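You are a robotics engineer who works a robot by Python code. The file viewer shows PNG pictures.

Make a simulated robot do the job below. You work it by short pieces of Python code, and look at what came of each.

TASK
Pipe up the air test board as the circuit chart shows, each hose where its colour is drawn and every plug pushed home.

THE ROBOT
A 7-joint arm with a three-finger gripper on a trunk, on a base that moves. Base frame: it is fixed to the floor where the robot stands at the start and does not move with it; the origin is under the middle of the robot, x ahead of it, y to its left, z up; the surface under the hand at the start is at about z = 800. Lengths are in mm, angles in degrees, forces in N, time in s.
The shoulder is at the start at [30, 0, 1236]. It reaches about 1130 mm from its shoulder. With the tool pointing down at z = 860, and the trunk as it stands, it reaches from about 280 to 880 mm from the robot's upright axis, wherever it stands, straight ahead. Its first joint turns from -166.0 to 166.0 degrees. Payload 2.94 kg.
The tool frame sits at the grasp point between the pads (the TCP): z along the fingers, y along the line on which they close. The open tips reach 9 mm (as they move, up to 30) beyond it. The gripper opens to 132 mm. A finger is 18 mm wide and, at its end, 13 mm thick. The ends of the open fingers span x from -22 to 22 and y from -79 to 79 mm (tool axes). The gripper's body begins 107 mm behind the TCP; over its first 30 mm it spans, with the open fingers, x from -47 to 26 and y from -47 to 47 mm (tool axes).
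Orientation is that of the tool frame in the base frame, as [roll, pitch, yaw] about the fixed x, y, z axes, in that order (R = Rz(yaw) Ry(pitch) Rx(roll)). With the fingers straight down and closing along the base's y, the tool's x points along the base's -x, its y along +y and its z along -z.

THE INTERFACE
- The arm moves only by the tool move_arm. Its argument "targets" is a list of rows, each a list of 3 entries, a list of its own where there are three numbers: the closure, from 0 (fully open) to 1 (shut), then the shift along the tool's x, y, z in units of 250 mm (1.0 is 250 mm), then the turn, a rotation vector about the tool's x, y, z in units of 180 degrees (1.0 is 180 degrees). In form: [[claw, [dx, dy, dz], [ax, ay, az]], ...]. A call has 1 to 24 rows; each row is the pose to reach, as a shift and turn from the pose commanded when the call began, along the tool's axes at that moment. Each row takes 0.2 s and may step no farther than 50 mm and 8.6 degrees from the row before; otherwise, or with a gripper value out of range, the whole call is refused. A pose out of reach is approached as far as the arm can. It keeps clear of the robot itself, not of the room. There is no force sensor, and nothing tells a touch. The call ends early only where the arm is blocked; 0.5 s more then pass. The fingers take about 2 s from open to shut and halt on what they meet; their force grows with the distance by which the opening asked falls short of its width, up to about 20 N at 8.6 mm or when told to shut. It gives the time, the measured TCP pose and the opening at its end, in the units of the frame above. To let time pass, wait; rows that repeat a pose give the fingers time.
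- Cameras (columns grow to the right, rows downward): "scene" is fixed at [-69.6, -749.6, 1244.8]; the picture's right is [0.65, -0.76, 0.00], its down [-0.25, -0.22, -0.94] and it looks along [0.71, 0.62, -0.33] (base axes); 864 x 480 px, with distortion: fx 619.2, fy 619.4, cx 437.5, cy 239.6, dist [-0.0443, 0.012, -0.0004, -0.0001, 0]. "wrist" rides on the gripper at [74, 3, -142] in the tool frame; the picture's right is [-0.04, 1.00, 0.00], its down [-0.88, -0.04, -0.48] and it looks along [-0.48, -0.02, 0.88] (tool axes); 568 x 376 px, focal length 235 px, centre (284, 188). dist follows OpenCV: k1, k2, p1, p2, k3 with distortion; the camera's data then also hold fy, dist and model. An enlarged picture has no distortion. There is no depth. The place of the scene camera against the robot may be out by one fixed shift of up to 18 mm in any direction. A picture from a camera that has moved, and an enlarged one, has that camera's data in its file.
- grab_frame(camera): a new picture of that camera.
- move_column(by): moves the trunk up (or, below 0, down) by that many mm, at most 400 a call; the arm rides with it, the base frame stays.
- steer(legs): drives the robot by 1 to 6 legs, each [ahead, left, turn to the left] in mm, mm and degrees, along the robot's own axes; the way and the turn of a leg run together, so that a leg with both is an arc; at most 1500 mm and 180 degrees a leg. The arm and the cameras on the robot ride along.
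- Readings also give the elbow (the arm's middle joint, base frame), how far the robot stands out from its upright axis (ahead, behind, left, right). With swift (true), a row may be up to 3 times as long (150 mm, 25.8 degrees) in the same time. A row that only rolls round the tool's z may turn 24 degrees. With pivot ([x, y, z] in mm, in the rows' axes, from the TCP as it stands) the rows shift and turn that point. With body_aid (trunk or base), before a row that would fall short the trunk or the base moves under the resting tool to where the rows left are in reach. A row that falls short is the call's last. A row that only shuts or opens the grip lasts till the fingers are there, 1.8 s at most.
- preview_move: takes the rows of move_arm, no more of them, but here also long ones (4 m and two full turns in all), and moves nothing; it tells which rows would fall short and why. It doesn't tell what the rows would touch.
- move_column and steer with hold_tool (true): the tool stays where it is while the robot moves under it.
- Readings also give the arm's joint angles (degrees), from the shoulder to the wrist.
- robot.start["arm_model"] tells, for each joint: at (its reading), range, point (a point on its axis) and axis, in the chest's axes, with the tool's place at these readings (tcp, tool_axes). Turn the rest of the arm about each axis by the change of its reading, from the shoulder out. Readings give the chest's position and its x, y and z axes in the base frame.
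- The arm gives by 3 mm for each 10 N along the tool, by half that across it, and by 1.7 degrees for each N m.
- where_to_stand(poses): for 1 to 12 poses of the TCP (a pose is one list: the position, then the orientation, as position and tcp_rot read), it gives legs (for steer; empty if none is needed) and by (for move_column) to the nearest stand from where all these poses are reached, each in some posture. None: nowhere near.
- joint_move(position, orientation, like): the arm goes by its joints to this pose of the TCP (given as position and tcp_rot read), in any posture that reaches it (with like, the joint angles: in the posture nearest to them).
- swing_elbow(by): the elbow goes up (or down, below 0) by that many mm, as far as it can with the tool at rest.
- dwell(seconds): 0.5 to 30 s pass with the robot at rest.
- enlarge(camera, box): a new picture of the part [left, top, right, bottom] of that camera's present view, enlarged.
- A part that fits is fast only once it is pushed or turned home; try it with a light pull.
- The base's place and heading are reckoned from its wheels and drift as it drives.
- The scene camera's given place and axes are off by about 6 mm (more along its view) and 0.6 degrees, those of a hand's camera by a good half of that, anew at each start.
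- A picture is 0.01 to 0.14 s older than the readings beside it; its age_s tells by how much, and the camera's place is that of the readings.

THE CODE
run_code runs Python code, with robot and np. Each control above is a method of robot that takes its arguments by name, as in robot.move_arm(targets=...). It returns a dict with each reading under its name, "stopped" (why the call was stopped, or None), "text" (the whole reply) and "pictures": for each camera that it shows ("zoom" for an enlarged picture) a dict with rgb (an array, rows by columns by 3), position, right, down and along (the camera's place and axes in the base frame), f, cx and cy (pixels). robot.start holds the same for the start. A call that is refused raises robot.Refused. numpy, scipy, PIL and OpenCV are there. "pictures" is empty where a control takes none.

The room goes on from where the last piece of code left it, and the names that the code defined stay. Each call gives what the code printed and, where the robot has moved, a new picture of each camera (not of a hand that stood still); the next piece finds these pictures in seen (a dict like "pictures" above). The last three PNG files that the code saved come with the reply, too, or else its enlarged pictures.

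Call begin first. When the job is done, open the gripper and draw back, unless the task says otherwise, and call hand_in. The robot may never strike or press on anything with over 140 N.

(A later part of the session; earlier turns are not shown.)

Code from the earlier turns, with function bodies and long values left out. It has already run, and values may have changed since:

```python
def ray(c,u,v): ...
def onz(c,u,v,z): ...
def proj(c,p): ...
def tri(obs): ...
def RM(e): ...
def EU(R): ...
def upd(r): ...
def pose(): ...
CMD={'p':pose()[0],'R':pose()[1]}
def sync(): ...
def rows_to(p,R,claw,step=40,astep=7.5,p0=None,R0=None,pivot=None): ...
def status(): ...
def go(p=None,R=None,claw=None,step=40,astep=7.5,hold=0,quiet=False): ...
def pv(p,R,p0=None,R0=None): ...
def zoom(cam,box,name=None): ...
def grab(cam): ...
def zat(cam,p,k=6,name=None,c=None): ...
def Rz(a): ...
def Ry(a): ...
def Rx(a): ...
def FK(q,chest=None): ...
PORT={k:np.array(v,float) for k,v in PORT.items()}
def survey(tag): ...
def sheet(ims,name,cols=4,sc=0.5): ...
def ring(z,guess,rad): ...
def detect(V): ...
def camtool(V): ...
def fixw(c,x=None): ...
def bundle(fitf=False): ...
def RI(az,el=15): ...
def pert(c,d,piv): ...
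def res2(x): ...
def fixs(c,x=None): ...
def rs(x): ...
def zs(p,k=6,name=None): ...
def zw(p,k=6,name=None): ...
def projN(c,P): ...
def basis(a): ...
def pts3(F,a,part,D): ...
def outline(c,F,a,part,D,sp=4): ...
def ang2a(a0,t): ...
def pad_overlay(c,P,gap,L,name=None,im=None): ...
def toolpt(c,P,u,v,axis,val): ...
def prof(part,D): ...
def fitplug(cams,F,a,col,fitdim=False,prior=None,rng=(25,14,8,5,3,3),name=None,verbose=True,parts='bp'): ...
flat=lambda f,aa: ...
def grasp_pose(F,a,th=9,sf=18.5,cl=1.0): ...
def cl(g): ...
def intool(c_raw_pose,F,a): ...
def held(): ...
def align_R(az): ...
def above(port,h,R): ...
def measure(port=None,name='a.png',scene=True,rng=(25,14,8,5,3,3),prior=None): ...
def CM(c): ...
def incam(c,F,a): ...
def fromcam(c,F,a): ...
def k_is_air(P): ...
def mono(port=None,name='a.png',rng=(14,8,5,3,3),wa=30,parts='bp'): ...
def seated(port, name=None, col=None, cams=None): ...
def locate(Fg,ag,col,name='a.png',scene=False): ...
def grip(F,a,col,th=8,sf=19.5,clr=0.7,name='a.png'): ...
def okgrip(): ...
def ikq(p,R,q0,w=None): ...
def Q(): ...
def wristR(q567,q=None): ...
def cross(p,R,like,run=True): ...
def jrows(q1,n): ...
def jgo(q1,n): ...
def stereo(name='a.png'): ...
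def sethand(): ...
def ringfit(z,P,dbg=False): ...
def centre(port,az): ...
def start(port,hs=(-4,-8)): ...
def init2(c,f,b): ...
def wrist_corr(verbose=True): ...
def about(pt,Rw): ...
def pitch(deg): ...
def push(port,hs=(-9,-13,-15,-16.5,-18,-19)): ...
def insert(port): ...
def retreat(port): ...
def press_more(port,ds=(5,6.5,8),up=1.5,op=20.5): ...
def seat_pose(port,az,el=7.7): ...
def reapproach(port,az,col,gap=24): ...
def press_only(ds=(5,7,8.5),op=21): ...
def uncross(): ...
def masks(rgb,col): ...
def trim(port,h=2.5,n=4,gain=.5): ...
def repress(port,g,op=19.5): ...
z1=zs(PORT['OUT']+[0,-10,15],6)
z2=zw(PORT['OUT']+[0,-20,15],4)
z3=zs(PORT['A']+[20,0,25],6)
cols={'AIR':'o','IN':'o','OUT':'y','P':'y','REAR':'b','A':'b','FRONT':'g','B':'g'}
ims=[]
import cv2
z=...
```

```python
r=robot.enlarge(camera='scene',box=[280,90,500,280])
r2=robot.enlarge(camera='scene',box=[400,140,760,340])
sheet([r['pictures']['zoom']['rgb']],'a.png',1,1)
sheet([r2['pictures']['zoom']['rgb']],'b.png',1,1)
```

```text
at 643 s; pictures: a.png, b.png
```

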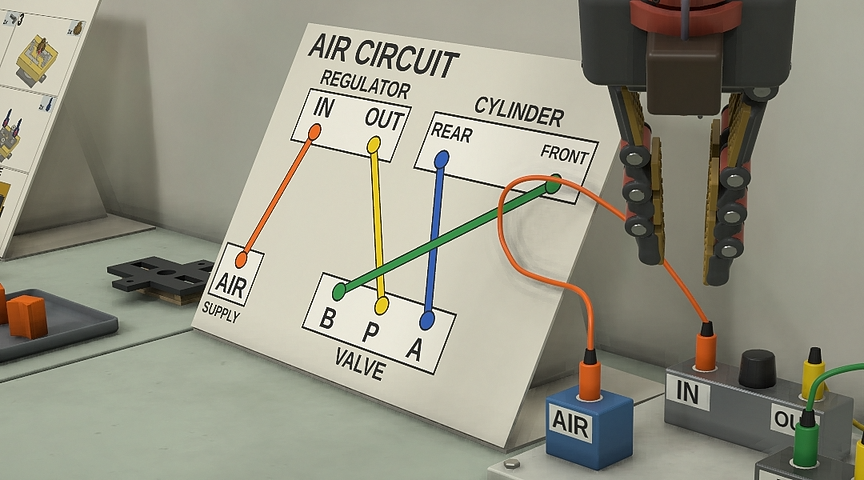

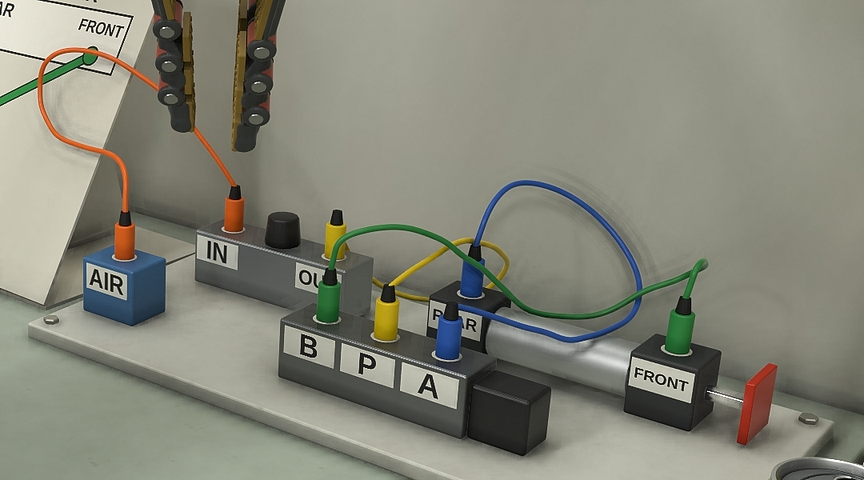

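```python
go([601.5,-286.8,973.4],RI(10,20),step=20,astep=5)
p,R=seat_pose('B',2)
go(p-R[:,2]*45+[0,0,12],R,step=15,astep=4)
reapproach('B',2,'g',gap=22)
status()
```

```text
t 645.0 pos [ 599.3 -286.3  972.4] rot [-179.7  -69.9    9.6] gap 20.7 J [45.9, 30.6, 44.7, 94.1, 120.4, 64.4, 9.7] stopped None
   err [-2.2  0.5 -1. ] [ 0.08  0.12 -0.12]
t 646.6 pos [ 650.9 -287.2  900.4] rot [-179.8  -82.3    2.1] gap 20.7 J [40.2, 46.7, 48.6, 79.6, 137.0, 78.9, 3.3] stopped None
   err [-0.14 -0.2  -1.26] [0.03 0.   0.3 ]
t 647.8 pos [ 663.8 -287.2  892.3] rot [-178.7  -82.3    1. ] gap 22.0 J [39.1, 48.5, 47.9, 77.7, 137.9, 78.1, 4.0] stopped None
   err [-0.11 -0.65 -1.61] [0.17 0.   0.29]
corr [ 0.54 -0.36 -0.15 -0.04 -0.06 -0.03] ['AIR', 'IN', 'OUT', 'B', 'A', 'FRONT'] res 0.05
offset [ 0.33 -0.88 -1.89]
t 649.5 pos [ 694.7 -285.   883.2] rot [-178.7  -82.4    1. ] gap 22.0 J [36.7, 51.4, 46.1, 74.1, 140.0, 76.0, 5.5] stopped None
   err [-0.67 -0.17 -1.48] [ 0.18 -0.1   0.29]
corr [-0.19 -0.28 -0.49  0.02 -0.12  0.01] ['AIR', 'IN', 'OUT', 'B', 'A', 'REAR', 'FRONT'] res 0.13
B F-port [ 0.01 -0.02 -0.57] tilt [-0.46  0.76]
t 649.5 pos [ 694.7 -285.   883.2] rot [-178.7  -82.4    1. ] gap 22.0 J [36.7, 51.4, 46.1, 74.1, 140.0, 76.0, 5.5] stopped None
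at 650 s; pictures: scene, wrist, b.png
```

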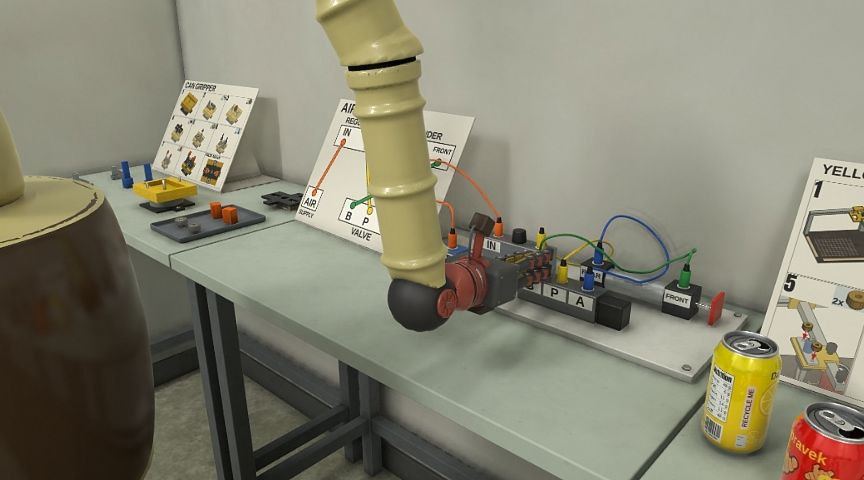

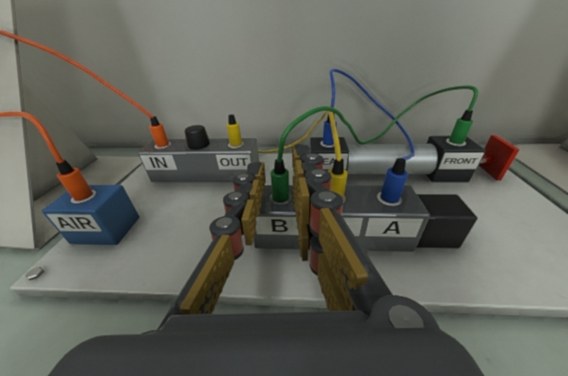

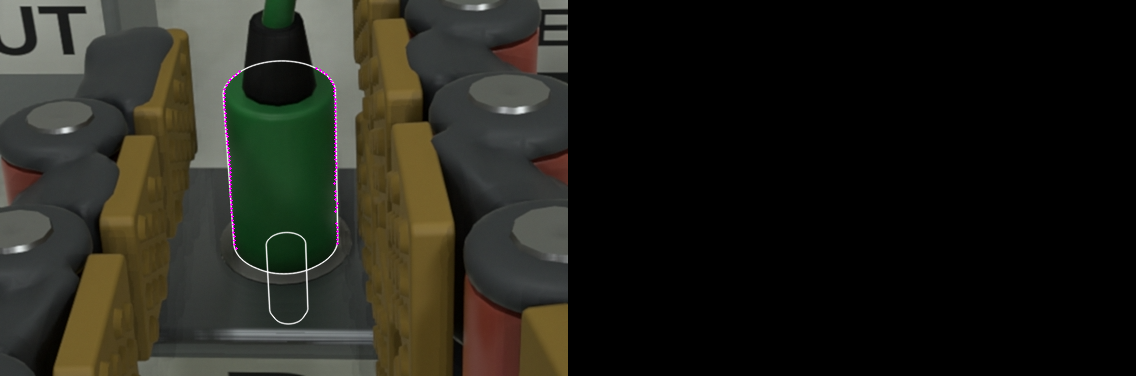

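```python
go(CMD['p']+[0,-0.8,2.0],step=2,hold=2)
pf=CMD['p'].copy()
go(claw=1.0,hold=3);okgrip()
seated('B')
for d in [1.0,2.0]:
    go(pf+[0,0,d],step=2,hold=3)
    seated('B')
for d in [0,-4,-6]:
    go(pf+[0,0,d],step=2,hold=2)
    seated('B')
go(pf+[0,0,-0.9],step=2,quiet=True)
go(claw=cl(21),hold=2,quiet=True)
F,a,c=seated('B');status()
```

```text
t 650.4 pos [ 696.1 -286.7  885.2] rot [-178.7  -82.3    1. ] gap 22.0 J [36.8, 51.2, 46.0, 74.2, 139.9, 75.9, 5.6] stopped None
   err [ 0.73 -1.07 -1.48] [0.17 0.   0.29]
t 652.0 pos [ 695.8 -286.2  885.1] rot [-178.7  -82.3    1. ] gap 14.6 J [36.7, 51.1, 46.1, 74.3, 140.0, 75.9, 5.6] stopped None
   err [ 0.43 -0.57 -1.58] [0.17 0.   0.29]
corr [-0.85  0.07 -0.37 -0.05  0.03 -0.03] ['AIR', 'IN', 'OUT', 'A', 'FRONT'] res 0.07
B F-port [ 0.   -0.   -0.44] tilt [-0.31  0.17]
t 652.9 pos [ 695.9 -286.2  885.2] rot [-178.3  -82.     0.6] gap 14.6 J [36.7, 51.0, 46.1, 74.4, 139.9, 75.7, 5.6] stopped None
   err [ 0.53 -0.57 -2.48] [0.23 0.31 0.28]
corr [ 0.28  0.26 -0.31  0.02 -0.    0.16] ['AIR', 'IN', 'OUT', 'A', 'FRONT'] res 0.07
B F-port [ 0.   0.  -0.4] tilt [-0.12  0.2 ]
t 653.8 pos [ 696.1 -286.2  885.3] rot [-178.3  -81.9    0.6] gap 14.6 J [36.7, 50.7, 46.1, 74.6, 139.9, 75.5, 5.6] stopped None
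   err [ 0.73 -0.57 -3.38] [0.22 0.41 0.28]
corr [-0.87 -0.26 -1.1   0.04  0.    0.01] ['AIR', 'IN', 'OUT', 'A', 'FRONT'] res 0.07
B F-port [ 0.01  0.   -0.31] tilt [-0.07  0.32]
t 654.7 pos [ 695.8 -285.9  885.9] rot [-179.   -82.1    1.3] gap 14.6 J [36.7, 50.9, 46.1, 74.5, 140.0, 75.8, 5.5] stopped None
   err [ 0.43 -0.27 -0.78] [0.13 0.2  0.29]
corr [-1.1  -0.9  -0.78 -0.09  0.03  0.02] ['AIR', 'IN', 'OUT', 'A', 'REAR', 'FRONT'] res 0.11
B F-port [ 0.    0.   -0.38] tilt [-0.11  0.14]
t 655.8 pos [ 695.6 -286.3  885.6] rot [-178.6  -82.6    1. ] gap 14.6 J [36.8, 51.7, 45.9, 73.7, 139.8, 76.1, 5.7] stopped None
   err [ 0.23 -0.67  2.92] [ 0.19 -0.3   0.39]
corr [-0.06 -0.86  0.39 -0.03 -0.03  0.01] ['AIR', 'IN', 'OUT', 'A', 'FRONT'] res 0.07
B F-port [ 0.01 -0.02 -0.46] tilt [-0.18  0.83]
t 656.7 pos [ 695.6 -286.4  885.4] rot [-179.1  -83.     1.6] gap 14.6 J [36.8, 52.1, 45.9, 73.4, 139.8, 76.4, 5.7] stopped None
   err [ 0.23 -0.77  4.72] [ 0.14 -0.7   0.49]
corr [-0.72  0.06  0.14  0.02  0.05 -0.01] ['AIR', 'IN', 'OUT', 'A', 'REAR', 'FRONT'] res 0.15
B F-port [ 0.01 -0.03 -0.47] tilt [-0.19  0.92]
corr [ 0.53 -0.31 -0.    0.08 -0.05  0.07] ['AIR', 'IN', 'OUT', 'A', 'REAR', 'FRONT'] res 0.09
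B F-port [ 0.01 -0.02 -0.44] tilt [-0.51  1.  ]
t 658.7 pos [ 694.6 -286.6  884.1] rot [-178.8  -82.4    1.3] gap 20.8 J [36.7, 51.3, 46.1, 74.1, 140.0, 76.1, 5.5] stopped None
at 659 s; pictures: scene, wrist, 1947_zoom.png, 1948_zoom.png, 1950_zoom.png
```

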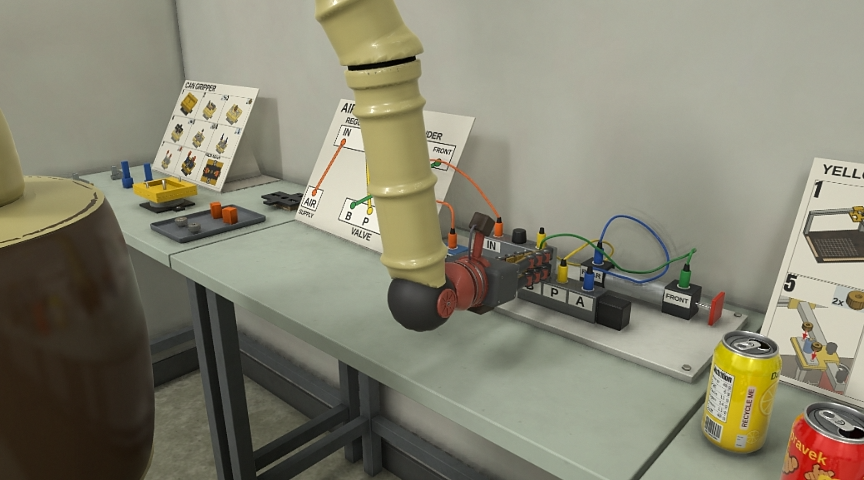

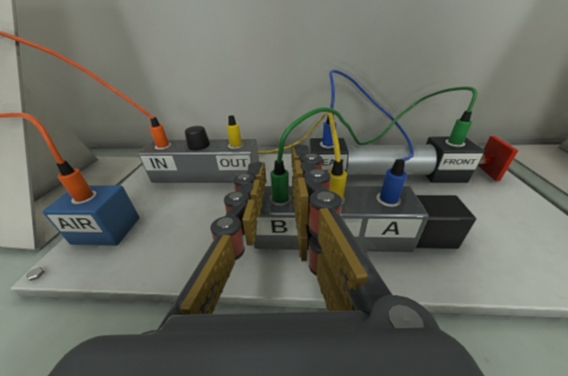

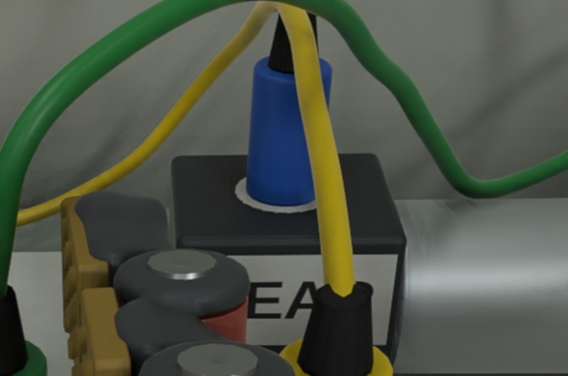

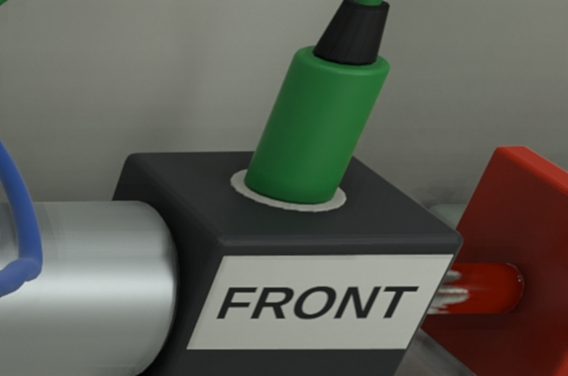

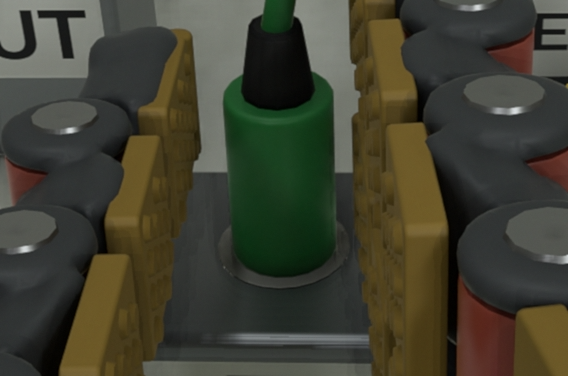

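```python
go(CMD['p']-CMD['R'][:,2]*45+[0,0,12],step=10)
go(CMD['p']+[-50,0,70],RI(10,20),step=20,astep=4)
go([520,-300,1080],RI(35,55),step=20,astep=5)
go(claw=0.0,hold=10)
upd(robot.dwell(seconds=5))
ims=[]
for k,cn in cols.items():
    z=zs(PORT[k]+[0,0,20],6)
    seated(k,cams=[z],col=cn)
    im=z['rgb'];h,w=im.shape[:2]
    ims.append(cv2.resize(np.ascontiguousarray(im[h//2-110:h//2+130,w//2-110:w//2+110]),None,fx=1.5,fy=1.5,interpolation=cv2.INTER_CUBIC))
sheet(ims,'a.png',4,1)
s0=robot.start['pictures']['scene']['rgb']
s1=robot.grab_frame(camera='scene')['pictures']['scene']['rgb']
sheet([s0,s1],'b.png',2,1)
status()
```

```text
t 660.1 pos [ 649.4 -288.8  903.4] rot [-179.4  -82.3    1.4] gap 20.8 J [40.2, 48.0, 47.8, 79.5, 137.0, 79.2, 3.1] stopped None
   err [-1.41 -1.62 -0.41] [ 0.08  0.   -0.01]
t 661.6 pos [ 600.5 -288.3  973.8] rot [179.8 -69.9   9.9] gap 20.8 J [45.9, 31.8, 44.6, 93.5, 120.7, 64.6, 9.0] stopped None
   err [-0.31 -1.12 -0.01] [-0.08  0.09 -0.29]
t 663.8 pos [ 520.5 -300.1 1078.1] rot [-179.8  -34.9   34.8] gap 20.8 J [46.9, 20.3, 21.0, 103.5, 54.3, 44.2, 55.0] stopped None
   err [ 0.5 -0.1 -1.9] [ 0.08  0.18 -0.09]
t 667.7 pos [ 520.4 -300.1 1078.4] rot [-179.7  -34.8   34.8] gap 131.8 J [46.9, 20.3, 20.9, 103.5, 54.1, 44.2, 55.2] stopped None
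   err [ 0.4 -0.1 -1.6] [ 0.09  0.3  -0.03]
AIR F-port [ 0.01 -0.01 -0.58] tilt [-0.43  0.48]
IN F-port [ 0.01 -0.01 -0.44] tilt [-0.47  0.62]
OUT F-port [ 0.01 -0.01 -0.4 ] tilt [-0.34  0.49]
P F-port [ 0.01 -0.01 -0.52] tilt [-0.15  0.25]
REAR F-port [ 0.   -0.01 -0.35] tilt [-0.18  0.3 ]
A F-port [ 0.01 -0.03 -0.46] tilt [-0.46  0.85]
FRONT F-port [ 0.01 -0.03 -0.36] tilt [-0.37  1.09]
B F-port [ 0.02 -0.03 -0.62] tilt [-0.68  1.1 ]
t 672.7 pos [ 520.4 -300.1 1078.4] rot [-179.7  -34.8   34.8] gap 131.8 J [46.9, 20.3, 20.9, 103.5, 54.1, 44.2, 55.2] stopped None
at 673 s; pictures: scene, wrist, a.png, b.png
```

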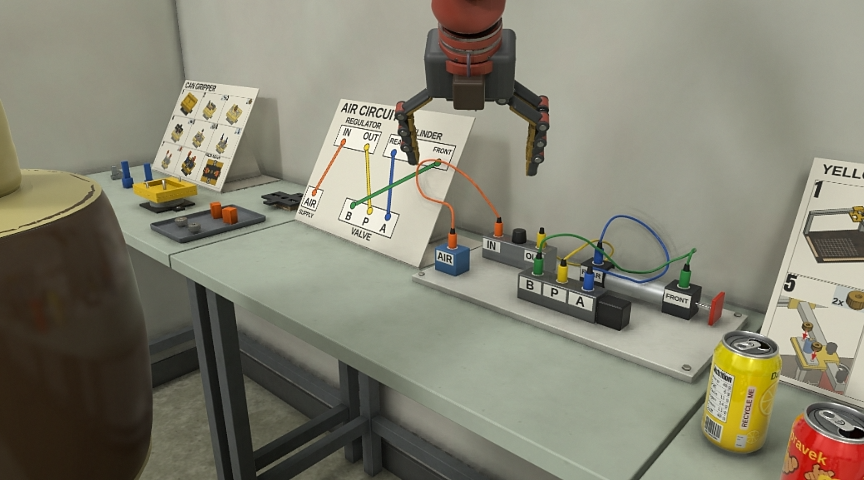

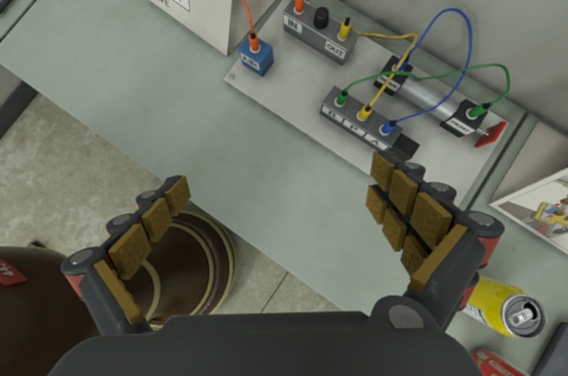

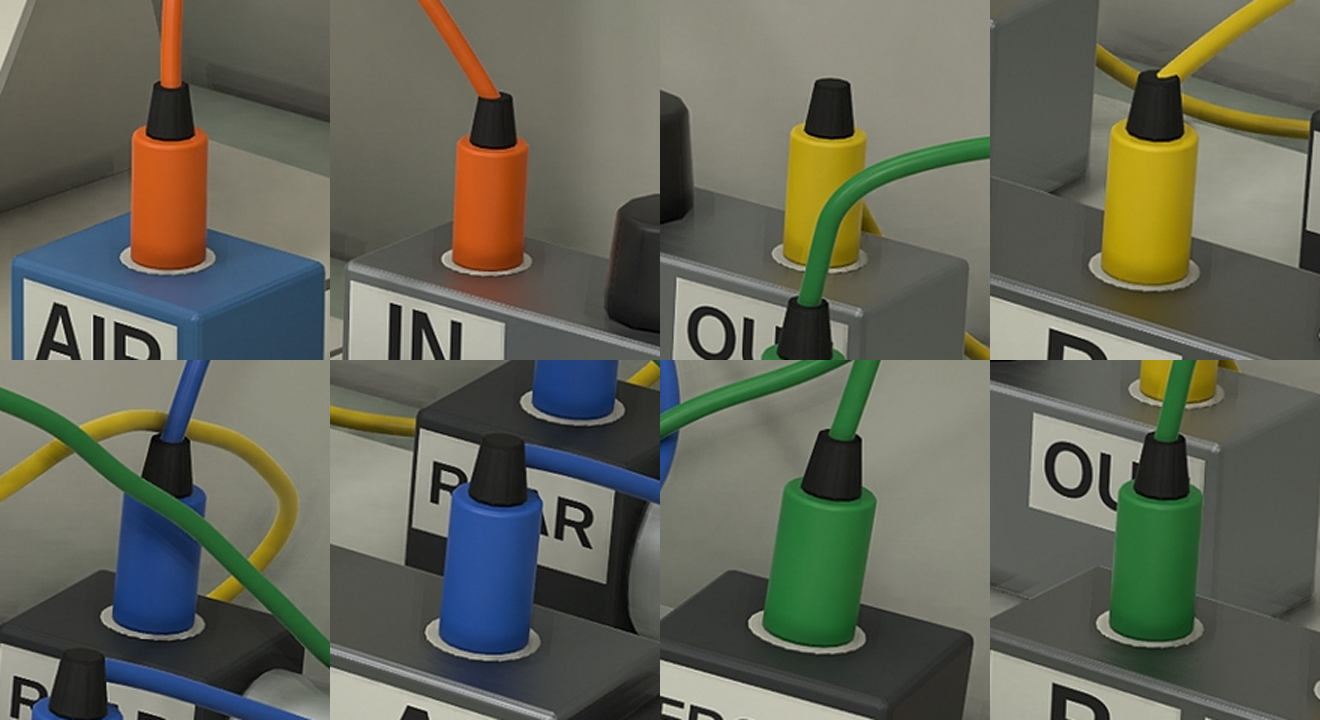

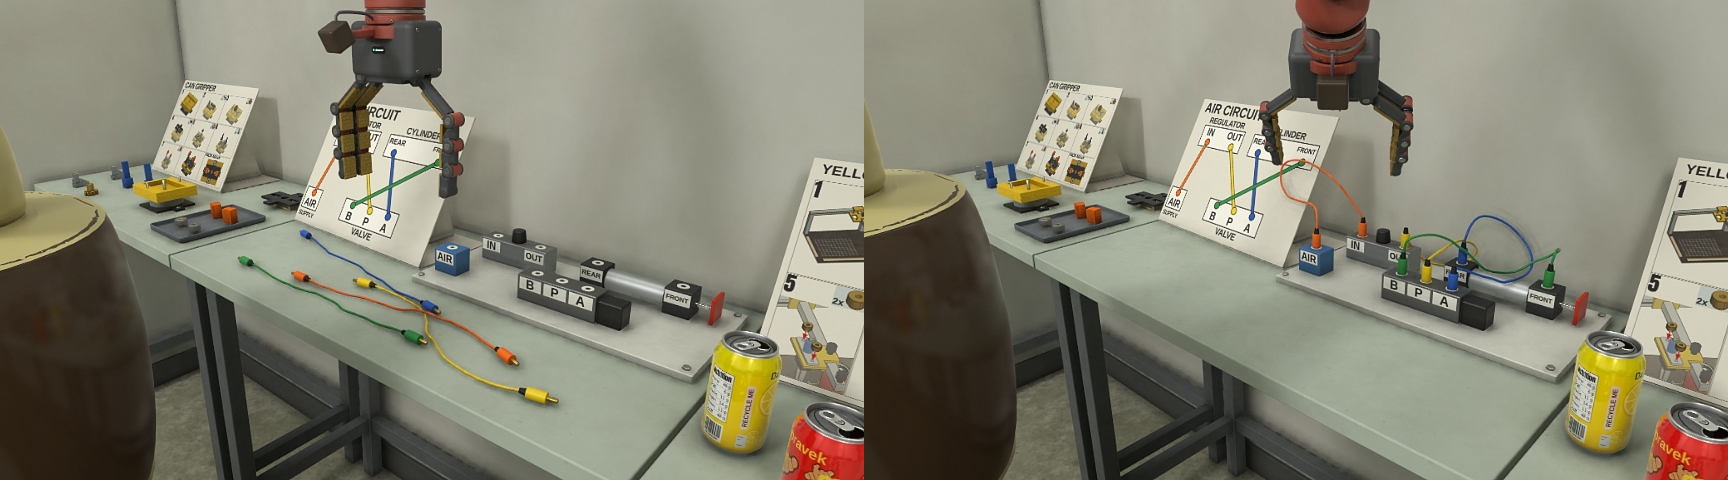

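Request:
hand_in()

```text
Handed in.
```

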